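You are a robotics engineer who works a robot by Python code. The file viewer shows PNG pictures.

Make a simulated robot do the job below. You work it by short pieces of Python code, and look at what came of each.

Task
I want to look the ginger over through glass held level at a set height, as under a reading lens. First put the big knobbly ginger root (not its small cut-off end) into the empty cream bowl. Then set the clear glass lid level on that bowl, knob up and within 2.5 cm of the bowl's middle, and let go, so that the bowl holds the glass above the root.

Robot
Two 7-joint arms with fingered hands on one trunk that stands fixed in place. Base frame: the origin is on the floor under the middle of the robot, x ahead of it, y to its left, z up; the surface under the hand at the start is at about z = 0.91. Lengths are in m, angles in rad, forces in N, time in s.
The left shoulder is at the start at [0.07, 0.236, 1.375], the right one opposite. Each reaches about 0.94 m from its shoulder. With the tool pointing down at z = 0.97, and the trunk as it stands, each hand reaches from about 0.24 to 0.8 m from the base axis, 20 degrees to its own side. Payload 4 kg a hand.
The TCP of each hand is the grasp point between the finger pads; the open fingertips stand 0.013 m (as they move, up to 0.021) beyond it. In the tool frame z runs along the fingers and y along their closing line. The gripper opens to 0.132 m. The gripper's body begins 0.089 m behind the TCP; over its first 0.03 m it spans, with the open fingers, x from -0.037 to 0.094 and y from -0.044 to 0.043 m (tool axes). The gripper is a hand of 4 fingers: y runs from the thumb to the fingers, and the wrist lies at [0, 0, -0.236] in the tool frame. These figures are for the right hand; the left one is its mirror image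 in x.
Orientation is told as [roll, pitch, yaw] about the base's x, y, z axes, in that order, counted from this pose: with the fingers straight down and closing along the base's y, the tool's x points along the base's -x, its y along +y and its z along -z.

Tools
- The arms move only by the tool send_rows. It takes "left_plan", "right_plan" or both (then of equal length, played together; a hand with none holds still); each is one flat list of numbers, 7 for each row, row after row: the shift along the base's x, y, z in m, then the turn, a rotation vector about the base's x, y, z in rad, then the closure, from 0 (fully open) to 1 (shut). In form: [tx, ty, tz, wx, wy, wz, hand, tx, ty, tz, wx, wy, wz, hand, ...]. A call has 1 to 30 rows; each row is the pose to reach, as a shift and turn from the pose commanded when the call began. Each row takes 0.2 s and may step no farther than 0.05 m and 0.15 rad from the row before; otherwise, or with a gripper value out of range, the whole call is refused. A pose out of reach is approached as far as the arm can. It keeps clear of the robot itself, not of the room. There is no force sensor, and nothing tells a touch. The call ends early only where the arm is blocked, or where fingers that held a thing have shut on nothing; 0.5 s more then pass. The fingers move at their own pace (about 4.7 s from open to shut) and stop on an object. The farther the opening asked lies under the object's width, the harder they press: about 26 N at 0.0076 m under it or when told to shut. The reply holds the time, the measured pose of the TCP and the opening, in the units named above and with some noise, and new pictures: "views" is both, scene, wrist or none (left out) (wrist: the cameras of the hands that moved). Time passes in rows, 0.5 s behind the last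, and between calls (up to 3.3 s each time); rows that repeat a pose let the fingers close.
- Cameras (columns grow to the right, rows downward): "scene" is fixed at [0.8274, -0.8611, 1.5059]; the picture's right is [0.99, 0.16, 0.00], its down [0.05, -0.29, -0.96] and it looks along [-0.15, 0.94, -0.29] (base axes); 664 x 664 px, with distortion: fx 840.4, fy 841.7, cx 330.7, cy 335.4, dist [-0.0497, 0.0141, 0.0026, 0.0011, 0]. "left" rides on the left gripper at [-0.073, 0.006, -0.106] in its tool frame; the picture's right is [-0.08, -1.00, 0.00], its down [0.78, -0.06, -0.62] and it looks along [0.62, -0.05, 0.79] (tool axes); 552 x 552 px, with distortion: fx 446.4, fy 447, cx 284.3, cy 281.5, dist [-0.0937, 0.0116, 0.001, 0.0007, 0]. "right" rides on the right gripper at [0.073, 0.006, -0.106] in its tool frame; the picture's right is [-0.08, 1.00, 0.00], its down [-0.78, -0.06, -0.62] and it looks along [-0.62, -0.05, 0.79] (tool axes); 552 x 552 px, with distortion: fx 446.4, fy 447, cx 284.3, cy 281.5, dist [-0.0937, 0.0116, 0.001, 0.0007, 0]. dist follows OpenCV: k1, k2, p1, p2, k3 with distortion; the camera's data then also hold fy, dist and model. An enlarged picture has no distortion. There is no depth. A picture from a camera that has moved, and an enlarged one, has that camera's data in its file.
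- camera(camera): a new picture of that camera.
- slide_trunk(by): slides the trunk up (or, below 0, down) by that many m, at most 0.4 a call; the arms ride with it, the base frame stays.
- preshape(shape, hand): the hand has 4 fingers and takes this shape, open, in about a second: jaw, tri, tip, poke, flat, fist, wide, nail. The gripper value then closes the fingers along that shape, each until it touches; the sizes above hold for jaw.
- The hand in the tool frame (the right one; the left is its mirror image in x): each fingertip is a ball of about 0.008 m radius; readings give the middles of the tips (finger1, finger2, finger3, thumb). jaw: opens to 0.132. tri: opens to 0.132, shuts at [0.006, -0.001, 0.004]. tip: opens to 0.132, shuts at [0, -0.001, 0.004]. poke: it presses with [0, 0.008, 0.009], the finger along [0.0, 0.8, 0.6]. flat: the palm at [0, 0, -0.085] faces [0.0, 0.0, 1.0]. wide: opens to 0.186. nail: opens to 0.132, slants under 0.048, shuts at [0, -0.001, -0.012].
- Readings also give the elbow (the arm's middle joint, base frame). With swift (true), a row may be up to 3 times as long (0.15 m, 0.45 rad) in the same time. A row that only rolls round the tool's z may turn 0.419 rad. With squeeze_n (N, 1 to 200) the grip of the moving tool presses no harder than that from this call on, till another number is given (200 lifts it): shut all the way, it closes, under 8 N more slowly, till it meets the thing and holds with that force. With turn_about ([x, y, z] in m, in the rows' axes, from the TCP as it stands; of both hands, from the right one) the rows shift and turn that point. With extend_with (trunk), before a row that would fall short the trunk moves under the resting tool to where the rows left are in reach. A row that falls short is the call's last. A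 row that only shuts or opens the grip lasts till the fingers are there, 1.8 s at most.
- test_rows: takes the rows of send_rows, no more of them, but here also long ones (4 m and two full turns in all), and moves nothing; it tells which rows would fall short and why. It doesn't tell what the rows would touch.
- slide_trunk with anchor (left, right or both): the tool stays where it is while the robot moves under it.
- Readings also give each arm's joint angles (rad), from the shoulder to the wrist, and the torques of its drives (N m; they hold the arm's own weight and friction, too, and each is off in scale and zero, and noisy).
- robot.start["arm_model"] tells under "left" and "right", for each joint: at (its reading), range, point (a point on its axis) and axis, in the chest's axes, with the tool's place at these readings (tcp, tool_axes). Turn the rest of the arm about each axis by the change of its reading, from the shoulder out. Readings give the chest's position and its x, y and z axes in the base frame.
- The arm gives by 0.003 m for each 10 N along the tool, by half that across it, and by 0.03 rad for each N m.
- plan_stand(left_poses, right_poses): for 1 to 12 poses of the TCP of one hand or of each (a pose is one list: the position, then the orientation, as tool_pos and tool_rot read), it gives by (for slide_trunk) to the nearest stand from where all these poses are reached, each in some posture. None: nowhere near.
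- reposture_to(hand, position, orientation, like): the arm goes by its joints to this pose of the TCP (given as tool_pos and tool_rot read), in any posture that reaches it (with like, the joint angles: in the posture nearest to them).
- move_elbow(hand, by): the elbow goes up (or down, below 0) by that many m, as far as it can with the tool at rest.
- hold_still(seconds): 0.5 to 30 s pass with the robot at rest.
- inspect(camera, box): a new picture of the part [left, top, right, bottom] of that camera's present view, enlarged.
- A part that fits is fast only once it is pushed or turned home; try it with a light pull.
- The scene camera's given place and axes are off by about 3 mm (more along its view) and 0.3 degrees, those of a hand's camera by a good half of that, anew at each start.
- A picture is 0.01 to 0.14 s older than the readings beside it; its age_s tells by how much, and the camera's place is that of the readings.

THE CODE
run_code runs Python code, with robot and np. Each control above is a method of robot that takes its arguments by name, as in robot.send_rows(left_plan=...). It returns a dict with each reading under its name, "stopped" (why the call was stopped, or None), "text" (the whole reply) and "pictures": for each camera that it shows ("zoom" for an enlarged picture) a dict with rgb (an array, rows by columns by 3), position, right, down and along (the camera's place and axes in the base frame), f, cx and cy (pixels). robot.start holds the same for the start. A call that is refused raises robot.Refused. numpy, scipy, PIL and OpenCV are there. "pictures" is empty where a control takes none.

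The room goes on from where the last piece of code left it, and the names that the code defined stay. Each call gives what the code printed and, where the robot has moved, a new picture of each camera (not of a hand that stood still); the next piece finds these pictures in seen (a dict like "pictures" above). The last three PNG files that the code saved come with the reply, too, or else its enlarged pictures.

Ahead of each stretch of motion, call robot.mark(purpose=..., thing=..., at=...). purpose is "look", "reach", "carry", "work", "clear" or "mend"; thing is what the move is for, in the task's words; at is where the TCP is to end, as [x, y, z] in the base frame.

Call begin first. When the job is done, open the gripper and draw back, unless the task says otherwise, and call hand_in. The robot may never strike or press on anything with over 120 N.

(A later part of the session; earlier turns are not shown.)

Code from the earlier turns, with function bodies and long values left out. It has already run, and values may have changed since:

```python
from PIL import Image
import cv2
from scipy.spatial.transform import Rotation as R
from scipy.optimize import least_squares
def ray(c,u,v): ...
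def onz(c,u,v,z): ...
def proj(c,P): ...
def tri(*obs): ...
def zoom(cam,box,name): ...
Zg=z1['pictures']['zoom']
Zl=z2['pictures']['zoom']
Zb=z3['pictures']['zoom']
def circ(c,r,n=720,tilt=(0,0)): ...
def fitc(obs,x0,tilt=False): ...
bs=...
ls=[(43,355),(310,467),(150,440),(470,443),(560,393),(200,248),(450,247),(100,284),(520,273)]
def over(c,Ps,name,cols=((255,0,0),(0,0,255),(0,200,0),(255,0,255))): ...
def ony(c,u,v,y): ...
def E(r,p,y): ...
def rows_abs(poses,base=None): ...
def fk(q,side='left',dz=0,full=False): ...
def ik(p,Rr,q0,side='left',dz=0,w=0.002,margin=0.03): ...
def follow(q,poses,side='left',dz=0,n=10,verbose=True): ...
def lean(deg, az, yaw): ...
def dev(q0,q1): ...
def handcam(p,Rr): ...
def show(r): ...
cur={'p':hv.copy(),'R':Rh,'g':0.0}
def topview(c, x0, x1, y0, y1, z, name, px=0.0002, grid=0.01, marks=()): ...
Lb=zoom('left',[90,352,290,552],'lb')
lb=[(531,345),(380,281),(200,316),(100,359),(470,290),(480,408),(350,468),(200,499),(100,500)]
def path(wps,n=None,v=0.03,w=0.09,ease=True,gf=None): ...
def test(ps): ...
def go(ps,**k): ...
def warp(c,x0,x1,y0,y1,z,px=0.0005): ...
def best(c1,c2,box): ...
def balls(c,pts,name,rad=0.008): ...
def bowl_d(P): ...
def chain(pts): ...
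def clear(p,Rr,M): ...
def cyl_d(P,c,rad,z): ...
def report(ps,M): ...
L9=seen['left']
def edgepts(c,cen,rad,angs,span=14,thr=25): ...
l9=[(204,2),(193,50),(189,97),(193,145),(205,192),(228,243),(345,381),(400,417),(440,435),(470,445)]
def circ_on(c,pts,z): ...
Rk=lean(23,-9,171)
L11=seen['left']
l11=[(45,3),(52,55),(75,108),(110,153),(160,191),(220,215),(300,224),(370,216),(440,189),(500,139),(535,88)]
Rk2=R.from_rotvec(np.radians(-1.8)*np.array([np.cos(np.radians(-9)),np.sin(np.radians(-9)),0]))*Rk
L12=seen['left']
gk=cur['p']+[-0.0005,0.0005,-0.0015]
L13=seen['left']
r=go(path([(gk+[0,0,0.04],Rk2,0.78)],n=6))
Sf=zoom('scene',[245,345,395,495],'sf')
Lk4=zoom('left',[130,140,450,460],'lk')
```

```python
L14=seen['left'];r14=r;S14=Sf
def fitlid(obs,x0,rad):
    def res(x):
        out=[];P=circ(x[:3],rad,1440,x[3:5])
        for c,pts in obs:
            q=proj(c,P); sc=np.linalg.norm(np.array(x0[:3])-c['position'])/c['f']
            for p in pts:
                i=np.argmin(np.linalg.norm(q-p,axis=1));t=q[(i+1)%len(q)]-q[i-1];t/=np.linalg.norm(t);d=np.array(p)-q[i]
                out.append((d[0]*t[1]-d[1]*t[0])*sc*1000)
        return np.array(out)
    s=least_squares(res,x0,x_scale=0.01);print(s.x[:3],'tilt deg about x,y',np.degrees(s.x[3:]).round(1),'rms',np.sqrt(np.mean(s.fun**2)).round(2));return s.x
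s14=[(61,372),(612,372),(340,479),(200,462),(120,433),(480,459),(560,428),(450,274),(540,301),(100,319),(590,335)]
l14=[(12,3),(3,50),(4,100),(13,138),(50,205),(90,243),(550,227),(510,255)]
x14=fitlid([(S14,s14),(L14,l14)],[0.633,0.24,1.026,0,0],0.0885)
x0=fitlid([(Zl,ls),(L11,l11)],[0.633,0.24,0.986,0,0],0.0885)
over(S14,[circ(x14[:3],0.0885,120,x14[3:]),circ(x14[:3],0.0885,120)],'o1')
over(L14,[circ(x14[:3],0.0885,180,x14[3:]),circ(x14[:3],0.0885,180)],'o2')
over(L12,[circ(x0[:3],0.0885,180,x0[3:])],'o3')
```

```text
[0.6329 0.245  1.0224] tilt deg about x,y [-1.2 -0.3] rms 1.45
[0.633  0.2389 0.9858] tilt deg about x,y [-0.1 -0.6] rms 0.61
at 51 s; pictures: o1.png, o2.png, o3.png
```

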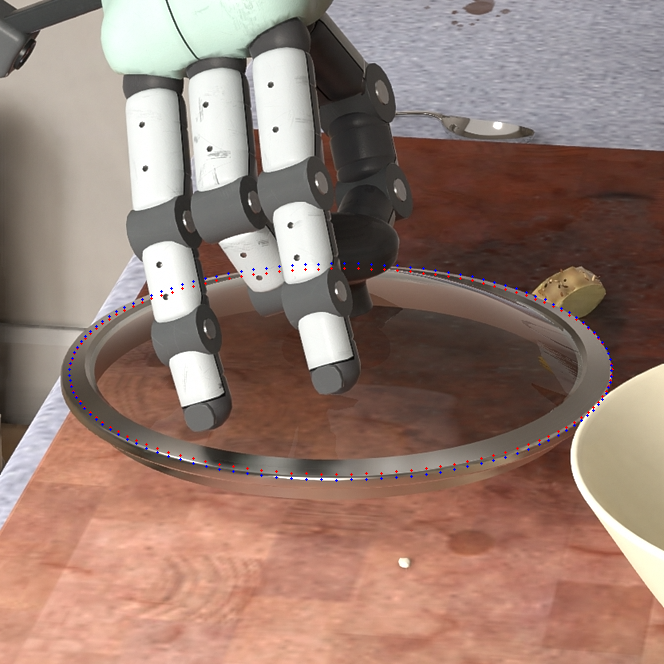

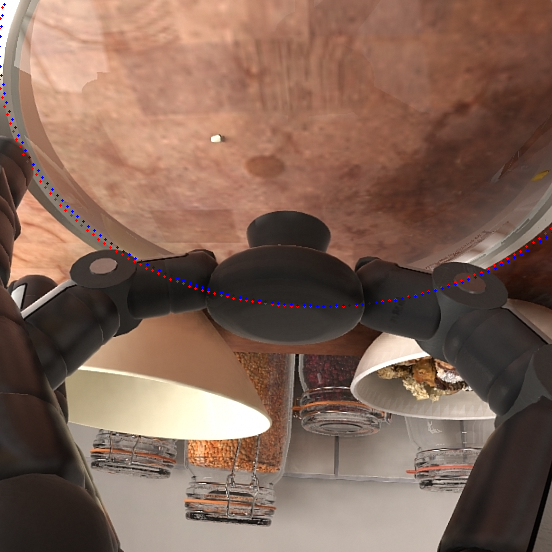

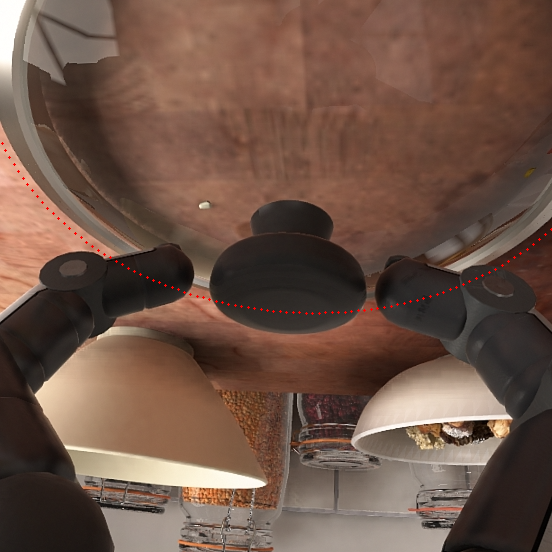

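```python
for rad in (0.0895,0.0902):
    x14=fitlid([(S14,s14),(L14,l14)],[0.633,0.24,1.026,0,0],rad)
    x0=fitlid([(Zl,ls),(L11,l11)],[0.633,0.24,0.986,0,0],rad)
    fitlid([(S14,s14)],[0.633,0.24,1.026,0,0],rad)
    fitlid([(Zl,ls)],[0.633,0.24,0.986,0,0],rad)
fitlid([(Zb,bs)],[0.816,0.122,1.057,0,0],0.094)
fitlid([(Zb,bs),(L9,l9),(Lb,lb)],[0.816,0.122,1.057,0,0],0.094)
lb4=[(245,483),(0,404),(100,422),(200,455),(200,508),(100,513),(0,506)]
fitlid([(Zb,bs),(Lk4,lb4)],[0.816,0.122,1.057,0,0],0.094)
over(Lk4,[circ([0.8167,0.1225,1.0568],0.094,180)],'o1')
over(S14,[circ(x14[:3],0.0902,120,x14[3:])],'o2')
```

```text
[0.6327 0.2462 1.0218] tilt deg about x,y [-1.7 -0.4] rms 1.49
[0.6329 0.2399 0.9851] tilt deg about x,y [-0.6 -0.6] rms 0.7
[0.6309 0.2477 1.0214] tilt deg about x,y [-0.9  0.1] rms 0.61
[0.6303 0.2517 0.9797] tilt deg about x,y [ 0.  -0.5] rms 0.53
[0.6325 0.2471 1.0213] tilt deg about x,y [-2.  -0.4] rms 1.57
[0.6328 0.2406 0.9846] tilt deg about x,y [-1.  -0.7] rms 0.86
[0.6294 0.2563 1.0176] tilt deg about x,y [-0.9  0.1] rms 0.61
[0.6287 0.2604 0.9755] tilt deg about x,y [ 0.  -0.5] rms 0.53
[0.8171 0.12   1.0586] tilt deg about x,y [ 0.5 -0.4] rms 0.33
[0.8166 0.1229 1.0569] tilt deg about x,y [0.3 0.2] rms 0.66
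[0.8171 0.1211 1.058 ] tilt deg about x,y [ 0.5 -0.1] rms 0.5
at 51 s; pictures: o1.png, o2.png
```

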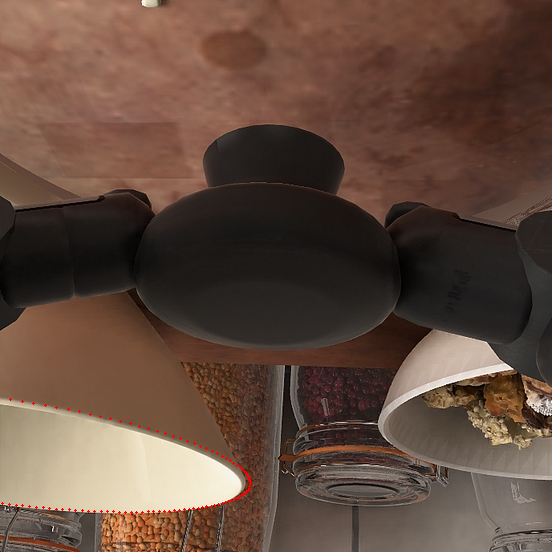

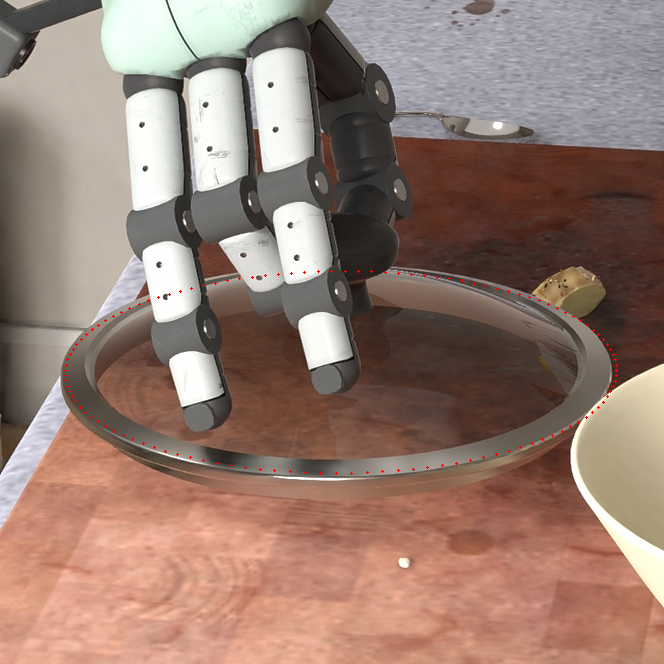

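```python
dm=cur['p']-np.array(r14['left_tool_pos']);print(dm)
Rk3=R.from_rotvec(np.radians([1.2,-0.3,0]))*Rk2
hb=np.array([0.822,0.1212,1.100])+[0.0005,0,-0.001]
ps=path([(cur['p']+[0.015,-0.01,0.062],Rk2,0.78),([0.73,0.18,1.128],Rk3,0.78),(hb+[-0.008,0.005,0.016],Rk3,0.78),(hb,Rk3,0.78)],n=17)
for p,_,_ in ps:
    c=p+[-0.005,0,-0.0228];print(np.round(np.linalg.norm(c[:2]-[0.817,0.122])-0.184,3),np.round(c[2]-0.013-1.058,3),end=' | ')
if test(ps+[(hb-[0,0,0.03],Rk3,0.78)]):
    robot.mark(purpose='carry',thing='clear glass lid',at=[0.822,0.121,1.078])
    r=go(ps)
    Sf=zoom('scene',[360,345,540,525],'sf')
```

```text
[ 0.0005  0.0008 -0.0019]
0.035 -0.038 | 0.033 -0.025 | 0.03 -0.009 | 0.024 0.005 | 0.016 0.015 | 0.003 0.022 | -0.017 0.027 | -0.042 0.032 | -0.066 0.034 | -0.088 0.034 | -0.111 0.033 | -0.133 0.031 | -0.151 0.028 | -0.166 0.025 | -0.176 0.021 | -0.181 0.013 | -0.183 0.005 | every row is in reach
left fingertips at the last pose, as now bent (base frame): [[0.79, 0.047, 1.059], [0.814, 0.097, 1.08], [0.831, 0.038, 1.077], [0.821, 0.147, 1.081]]
stopped None t 54.8 pos [0.828, 0.1178, 1.0996] rot [  0.9  23.  171.1] w 0.0333
 q [1.637, -0.079, -1.976, 0.26, -1.105, 0.323, 0.33] tq [28.12, 0.77, 2.6, -4.03, 1.11, -0.19, 0.1] elbow [0.4161, 0.1796, 1.3844] chest [0.0069, -0.0001, 1.3741]
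 tips [[-0.0237, 0.078, 0.0033], [0.0001, 0.0246, -0.011], [0.022, 0.0796, 0.0032], [0.0005, -0.026, -0.0124]]
at 55 s; pictures: scene, left, sf.png
```

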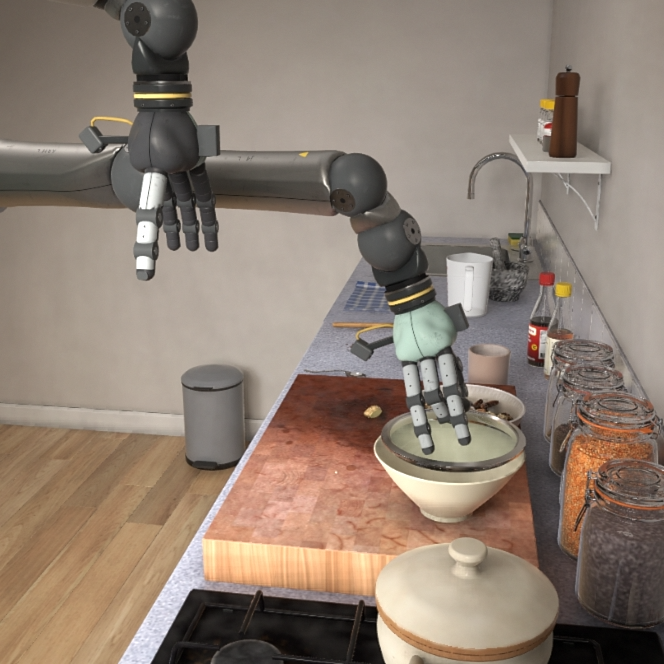

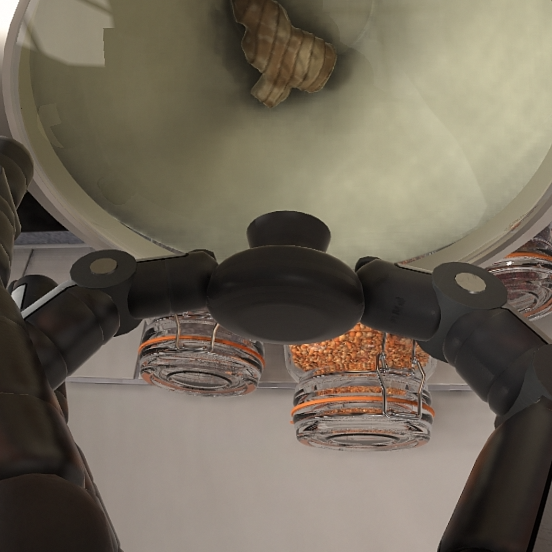

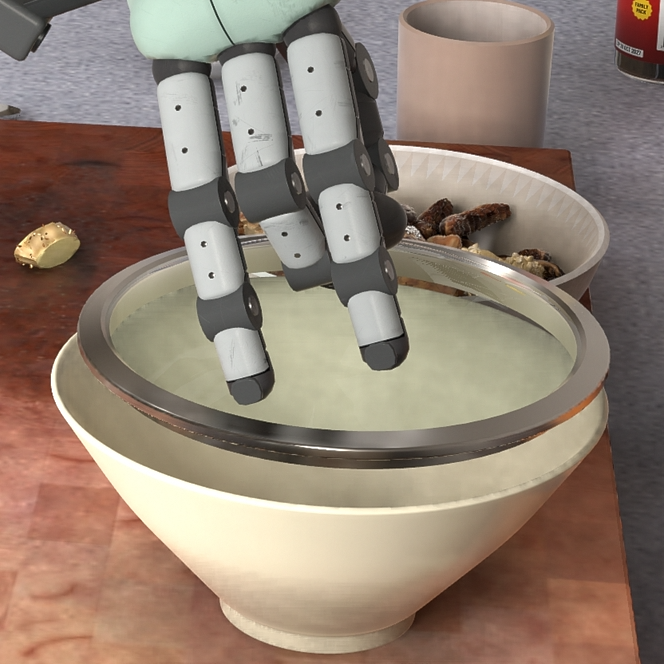

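```python
L15=seen['left'];r15=r;S15=Sf
s15=[(77,330),(611,355),(370,450),(250,441),(150,409),(100,372),(480,439),(560,410),(120,274),(170,251),(470,251),(540,276),(590,312)]
l15=[(17,3),(4,50),(3,100),(11,135),(45,205),(85,243),(550,227),(510,255)]
x15=fitlid([(S15,s15)],[0.82,0.12,1.078,0,0],0.0887)
x14=fitlid([(S14,s14)],[0.633,0.24,1.026,0,0],0.0887)
x0=fitlid([(Zl,ls)],[0.633,0.24,0.986,0,0],0.0887)
xbb=fitlid([(Zb,bs)],[0.816,0.122,1.057,0,0],0.094)
fitlid([(S15,s15),(L15,l15)],[0.82,0.12,1.078,0,0],0.0887)
fitlid([(S14,s14),(L14,l14)],[0.633,0.24,1.026,0,0],0.0887)
over(S15,[circ(x15[:3],0.0887,120,x15[3:]),circ(xbb[:3],0.094,120,xbb[3:])],'o1')
over(L15,[circ([0.817,0.122,1.0565],0.094,180),circ([0.817,0.122,0.981],0.030,60)],'o2')
# knob shape in the hand, before and now
a=np.concatenate([cv2.resize(c['rgb'][195:360,195:380],None,fx=2,fy=2) for c in (L12,L13,L14,L15)],1)
Image.fromarray(a).save('o3.png')
```

```text
[0.8211 0.1135 1.0808] tilt deg about x,y [ 0.6 -1. ] rms 0.45
[0.6327 0.2378 1.0257] tilt deg about x,y [-0.9  0.1] rms 0.61
[0.632  0.2418 0.9844] tilt deg about x,y [ 0.  -0.5] rms 0.53
[0.8171 0.12   1.0586] tilt deg about x,y [ 0.5 -0.4] rms 0.33
[0.8223 0.1252 1.0753] tilt deg about x,y [ 0.3 -1.3] rms 1.85
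[0.6328 0.2452 1.0223] tilt deg about x,y [-1.3 -0.3] rms 1.45
at 55 s; pictures: o1.png, o2.png, o3.png
```

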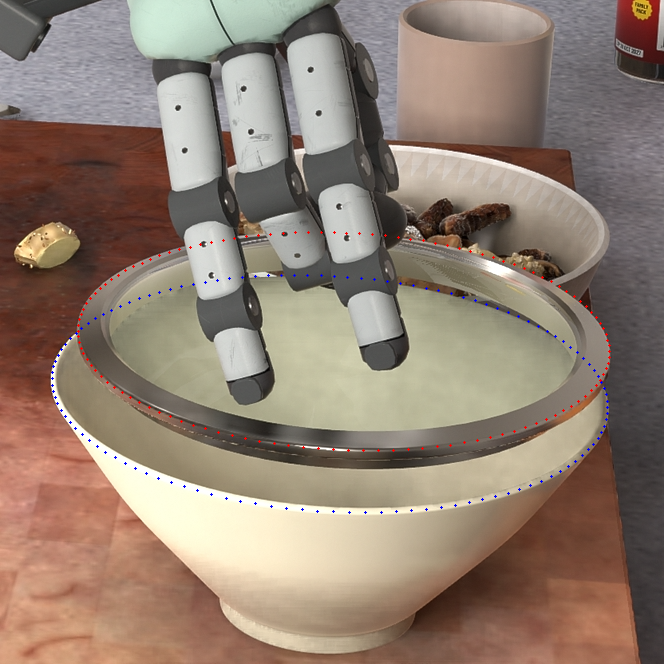

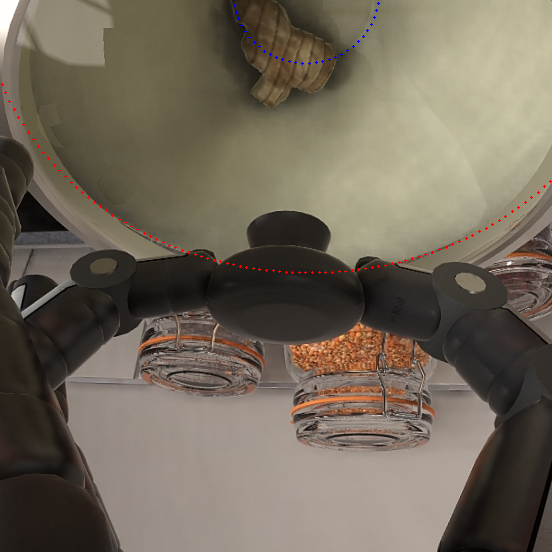

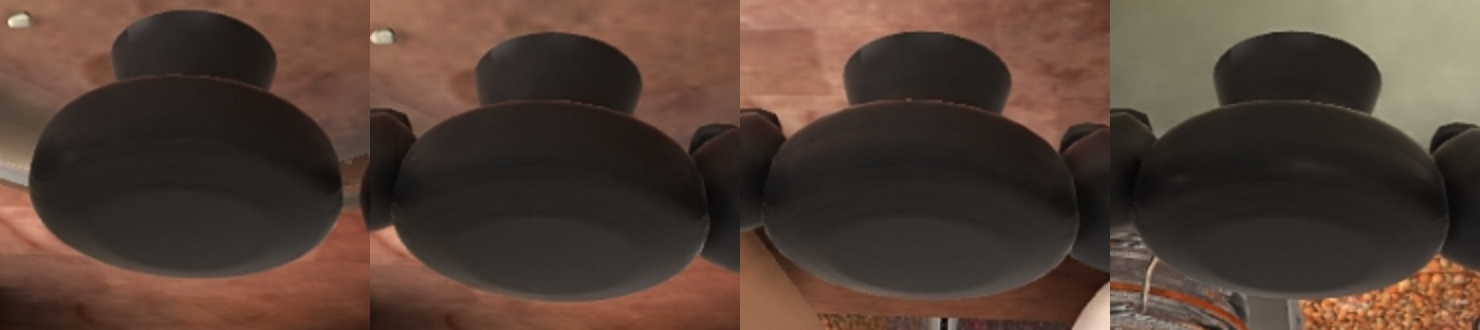

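```python
def tcp_from_cam(c):
    M=np.stack([c['right'],c['down'],c['along']],1);Mt=np.array([[-0.076,-0.997,0],[0.785,-0.06,-0.616],[0.615,-0.048,0.787]]).T
    T=M@np.linalg.inv(Mt);return c['position']-T@[-0.073,0.006,-0.106]
now=tcp_from_cam(robot.camera(camera='left')['pictures']['left'])
print(now,tcp_from_cam(L15),r15['left_tool_pos'],tcp_from_cam(L14),r14['left_tool_pos'])
if np.linalg.norm(now-tcp_from_cam(L15))<0.0015:
    Rk4=R.from_rotvec(np.radians([-0.2,0.4,0]))*Rk3
    p0=cur['p'].copy()
    r=go(path([(p0+[-0.004,0.0035,-0.007],Rk4,0.78),(p0+[-0.0042,0.004,-0.017],Rk4,0.78)],n=6))
    Sf=zoom('scene',[360,345,540,525],'sf')
    print(tcp_from_cam(robot.camera(camera='left')['pictures']['left']))
```

```text
[0.8273 0.118  1.0997] [0.8273 0.118  1.0997] [0.828, 0.1178, 1.0996] [0.6375 0.2387 1.0478] [0.6368, 0.2392, 1.0483]
stopped None t 56.6 pos [0.8208, 0.123, 1.0847] rot [  1.   22.5 171.3] w 0.0334
 q [1.637, 0.009, -1.939, 0.428, -1.075, 0.246, 0.389] tq [27.04, 0.25, 3.57, -3.9, 0.83, 0.03, 0.05] elbow [0.4172, 0.2088, 1.3868] chest [0.0068, -0.0002, 1.3746]
 tips [[-0.0237, 0.078, 0.0033], [0.0001, 0.0246, -0.011], [0.0224, 0.0781, 0.0033], [0.0005, -0.026, -0.0124]]
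[0.8219 0.1219 1.0828]
at 57 s; pictures: scene, left, sf.png
```

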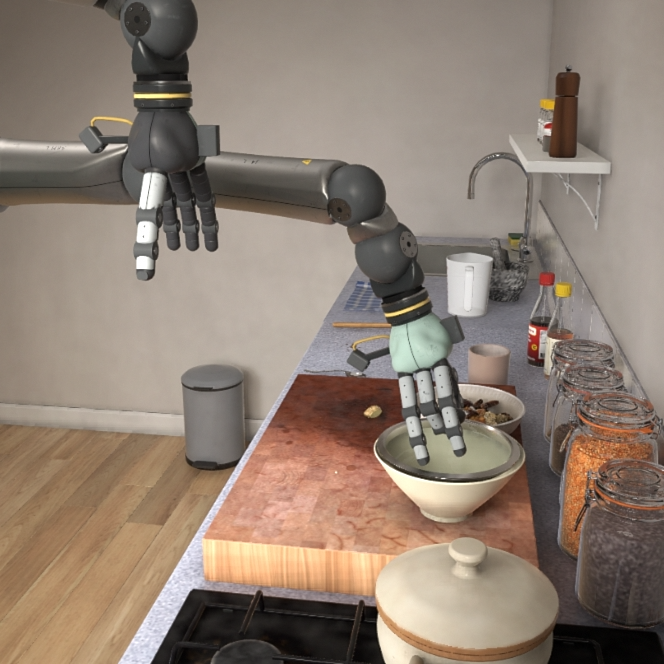

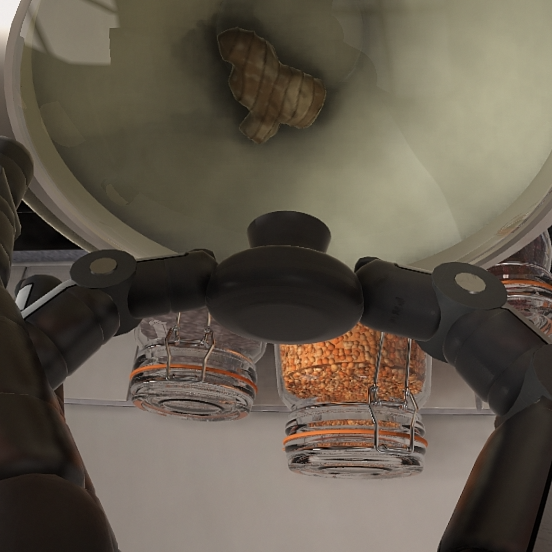

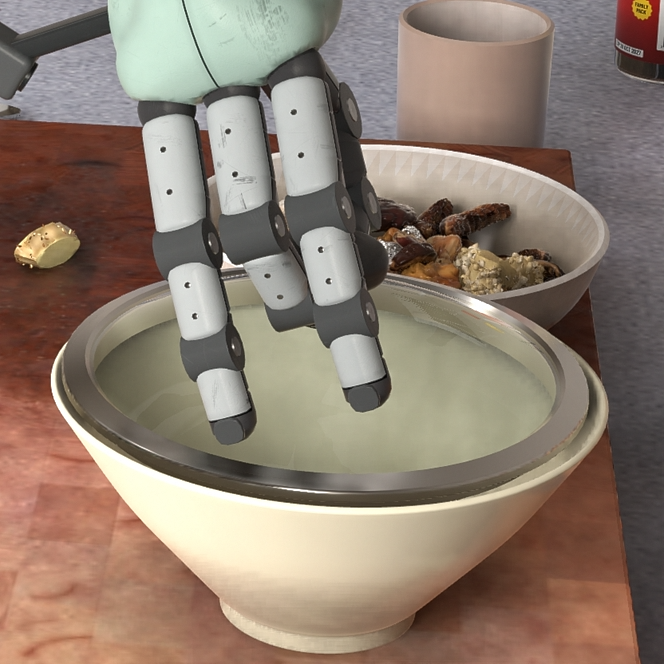

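```python
S16=Sf;L16=seen['left']
r=go(path([(cur['p']+[0.001,-0.0003,-0.0065],Rk4,0.78)],n=4))
Sf=zoom('scene',[360,345,540,525],'sf')
print(tcp_from_cam(robot.camera(camera='left')['pictures']['left']))
```

```text
stopped None t 57.8 pos [0.8223, 0.1222, 1.0815] rot [  0.9  22.6 171.2] w 0.0337
 q [1.628, -0.014, -1.965, 0.386, -1.066, 0.276, 0.384] tq [20.9, 0.03, 2.4, -2.86, 0.23, 0.2, 0.12] elbow [0.4181, 0.2043, 1.3823] chest [0.0048, -0.0003, 1.3744]
 tips [[-0.0237, 0.078, 0.0033], [0.0002, 0.0247, -0.0121], [0.0224, 0.0781, 0.0033], [-0.0007, -0.0248, -0.0138]]
[0.8221 0.1211 1.0816]
at 58 s; pictures: scene, sf.png
```

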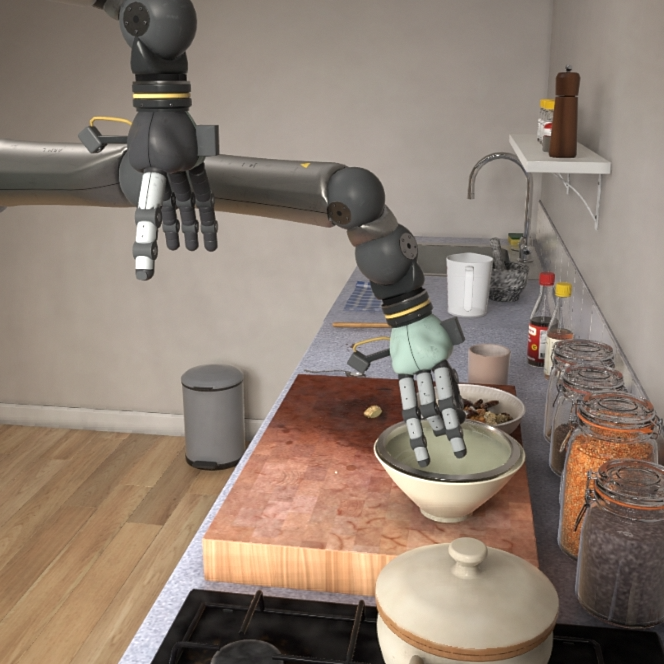

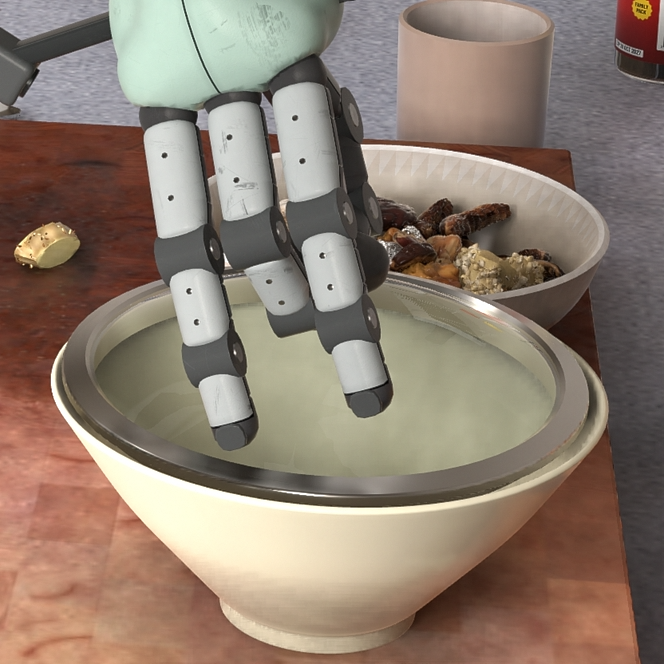

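```python
p0=cur['p'].copy()
end=np.array([0.66,0.19,1.22])
robot.mark(purpose='clear',thing='clear glass lid',at=end.tolist())
rel=[(p0+[0,0,0.002],Rk4,0.73),(p0+[0,0,0.0035],Rk4,0.68),(p0+[0,0,0.0035],Rk4,0.60),(p0+[0,0,0.0045],Rk4,0.60)]
sv=dict(cur);cur.update(p=p0+[0,0,0.0045],g=0.60)
away=path([(p0+[-0.004,0.001,0.045],Rk4,0.60),(p0+[-0.04,0.015,0.10],lean(22,-9,171),0.55),(end,lean(10,-9,165),0.3)],n=14)
cur.update(sv)
if test(rel+away):
    r=go(rel+away)
    Sf=zoom('scene',[360,370,540,550],'sf')
    Sg=zoom('scene',[320,370,410,440],'sg')
```

```text
every row is in reach
left fingertips at the last pose, as now bent (base frame): [[0.618, 0.12, 1.212], [0.651, 0.166, 1.232], [0.662, 0.108, 1.22], [0.664, 0.214, 1.235]]
stopped None t 62.9 pos [0.66, 0.1887, 1.2212] rot [ -0.9   9.9 164.9] w 0.0892
 q [2.142, 0.419, -2.091, 1.358, -1.278, 0.44, 0.653] tq [21.09, -1.31, 7.44, -4.52, 0.22, -0.05, 0.08] elbow [0.355, 0.3513, 1.5402] chest [0.0061, 0.0019, 1.3753]
 tips [[-0.023, 0.1004, -0.0102], [0.0002, 0.0538, 0.0058], [0.0226, 0.1025, -0.0114], [-0.0005, -0.0557, 0.0033]]
at 63 s; pictures: scene, left, sf.png, sg.png
```

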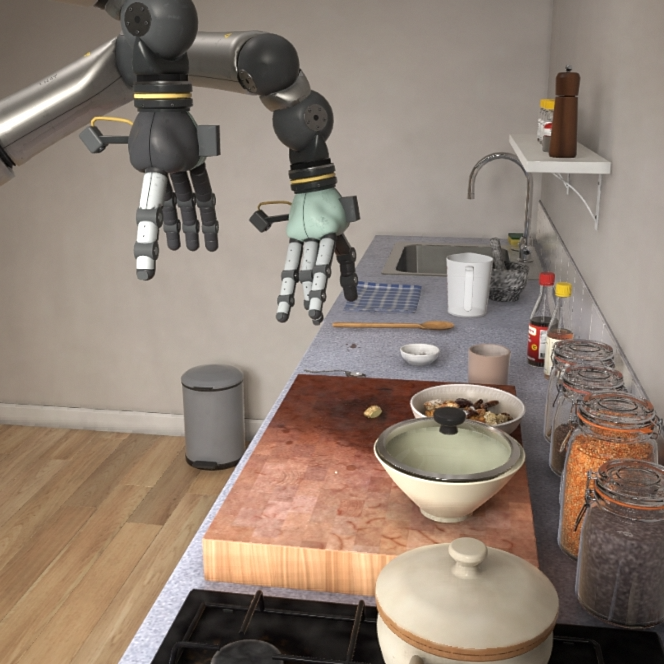

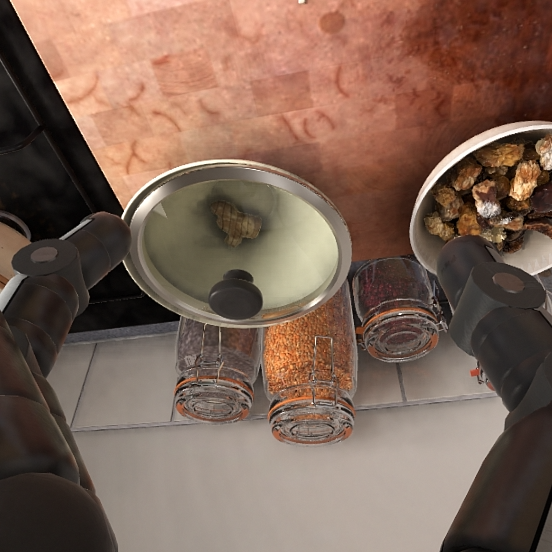

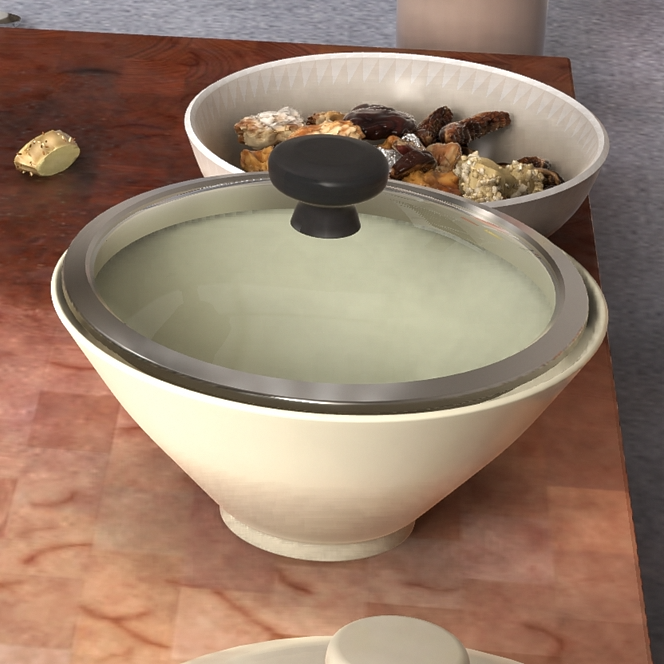

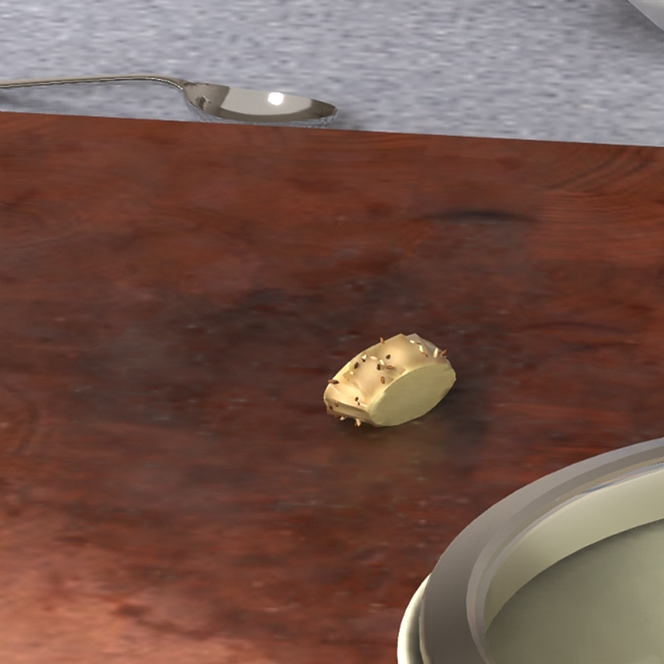

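```python
sF=[(63,278),(588,305),(350,402),(250,393),(150,364),(90,325),(450,395),(540,362),(110,211),(200,178),(260,171),(450,194),(530,228)]
xf=fitlid([(Sf,sF)],[0.816,0.122,1.062,0,0],0.0887)
print('offset from bowl',xf[:3]-xbb[:3])
Lf=zoom('left',[110,125,365,380],'lf')
print('knob',tri((Sf,329,170),(seen['left'],236,299)))
over(Sf,[circ(xf[:3],0.0887,120,xf[3:])],'o1')
for c,a,b in ((Zg,(377,415),(446,368)),(Sg,(369,412),(456,374))):
    d=onz(c,*b,0.98)-onz(c,*a,0.977);print('cut-off heading',np.degrees(np.arctan2(d[1],d[0])).round(1),(onz(c,*b,0.98)+onz(c,*a,0.977))/2)
```

```text
[0.8155 0.1207 1.0632] tilt deg about x,y [1.6 0. ] rms 0.35
offset from bowl [-0.0016  0.0006  0.0045]
knob (array([0.816 , 0.1244, 1.1013]), [0.0003459679520297729, 0.0003459679520298329])
cut-off heading 60.2 [0.6927 0.4183 0.9785]
cut-off heading 45.8 [0.693  0.4174 0.9785]
at 63 s; pictures: lf.png, o1.png
```

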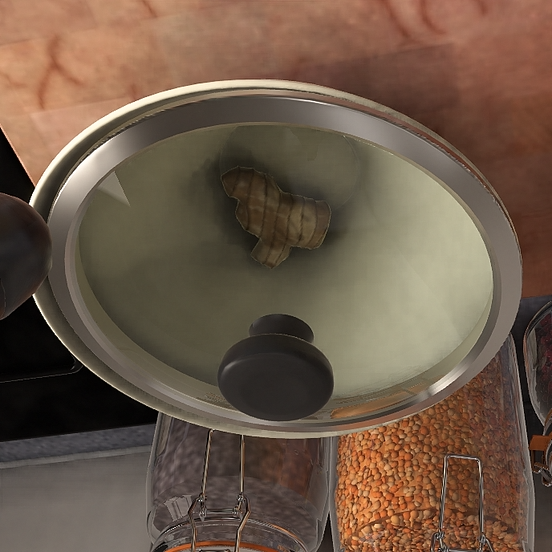

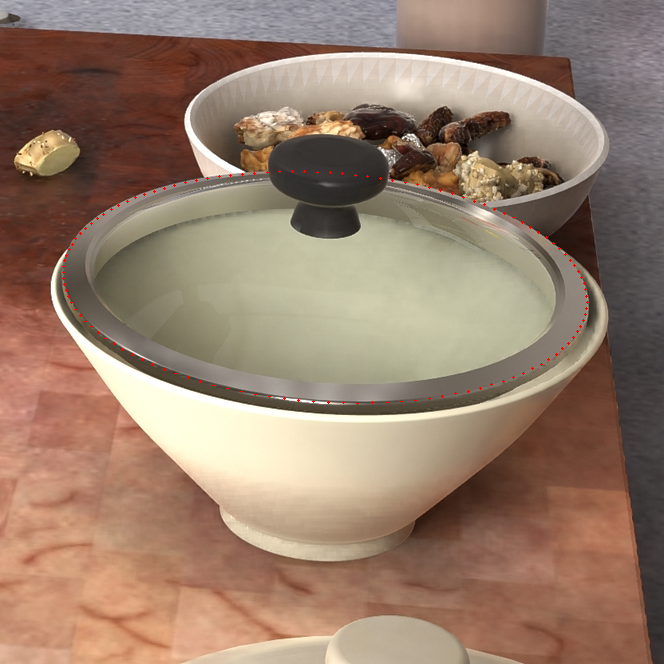

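Request:
hand_in()

```text
Handed in.
```

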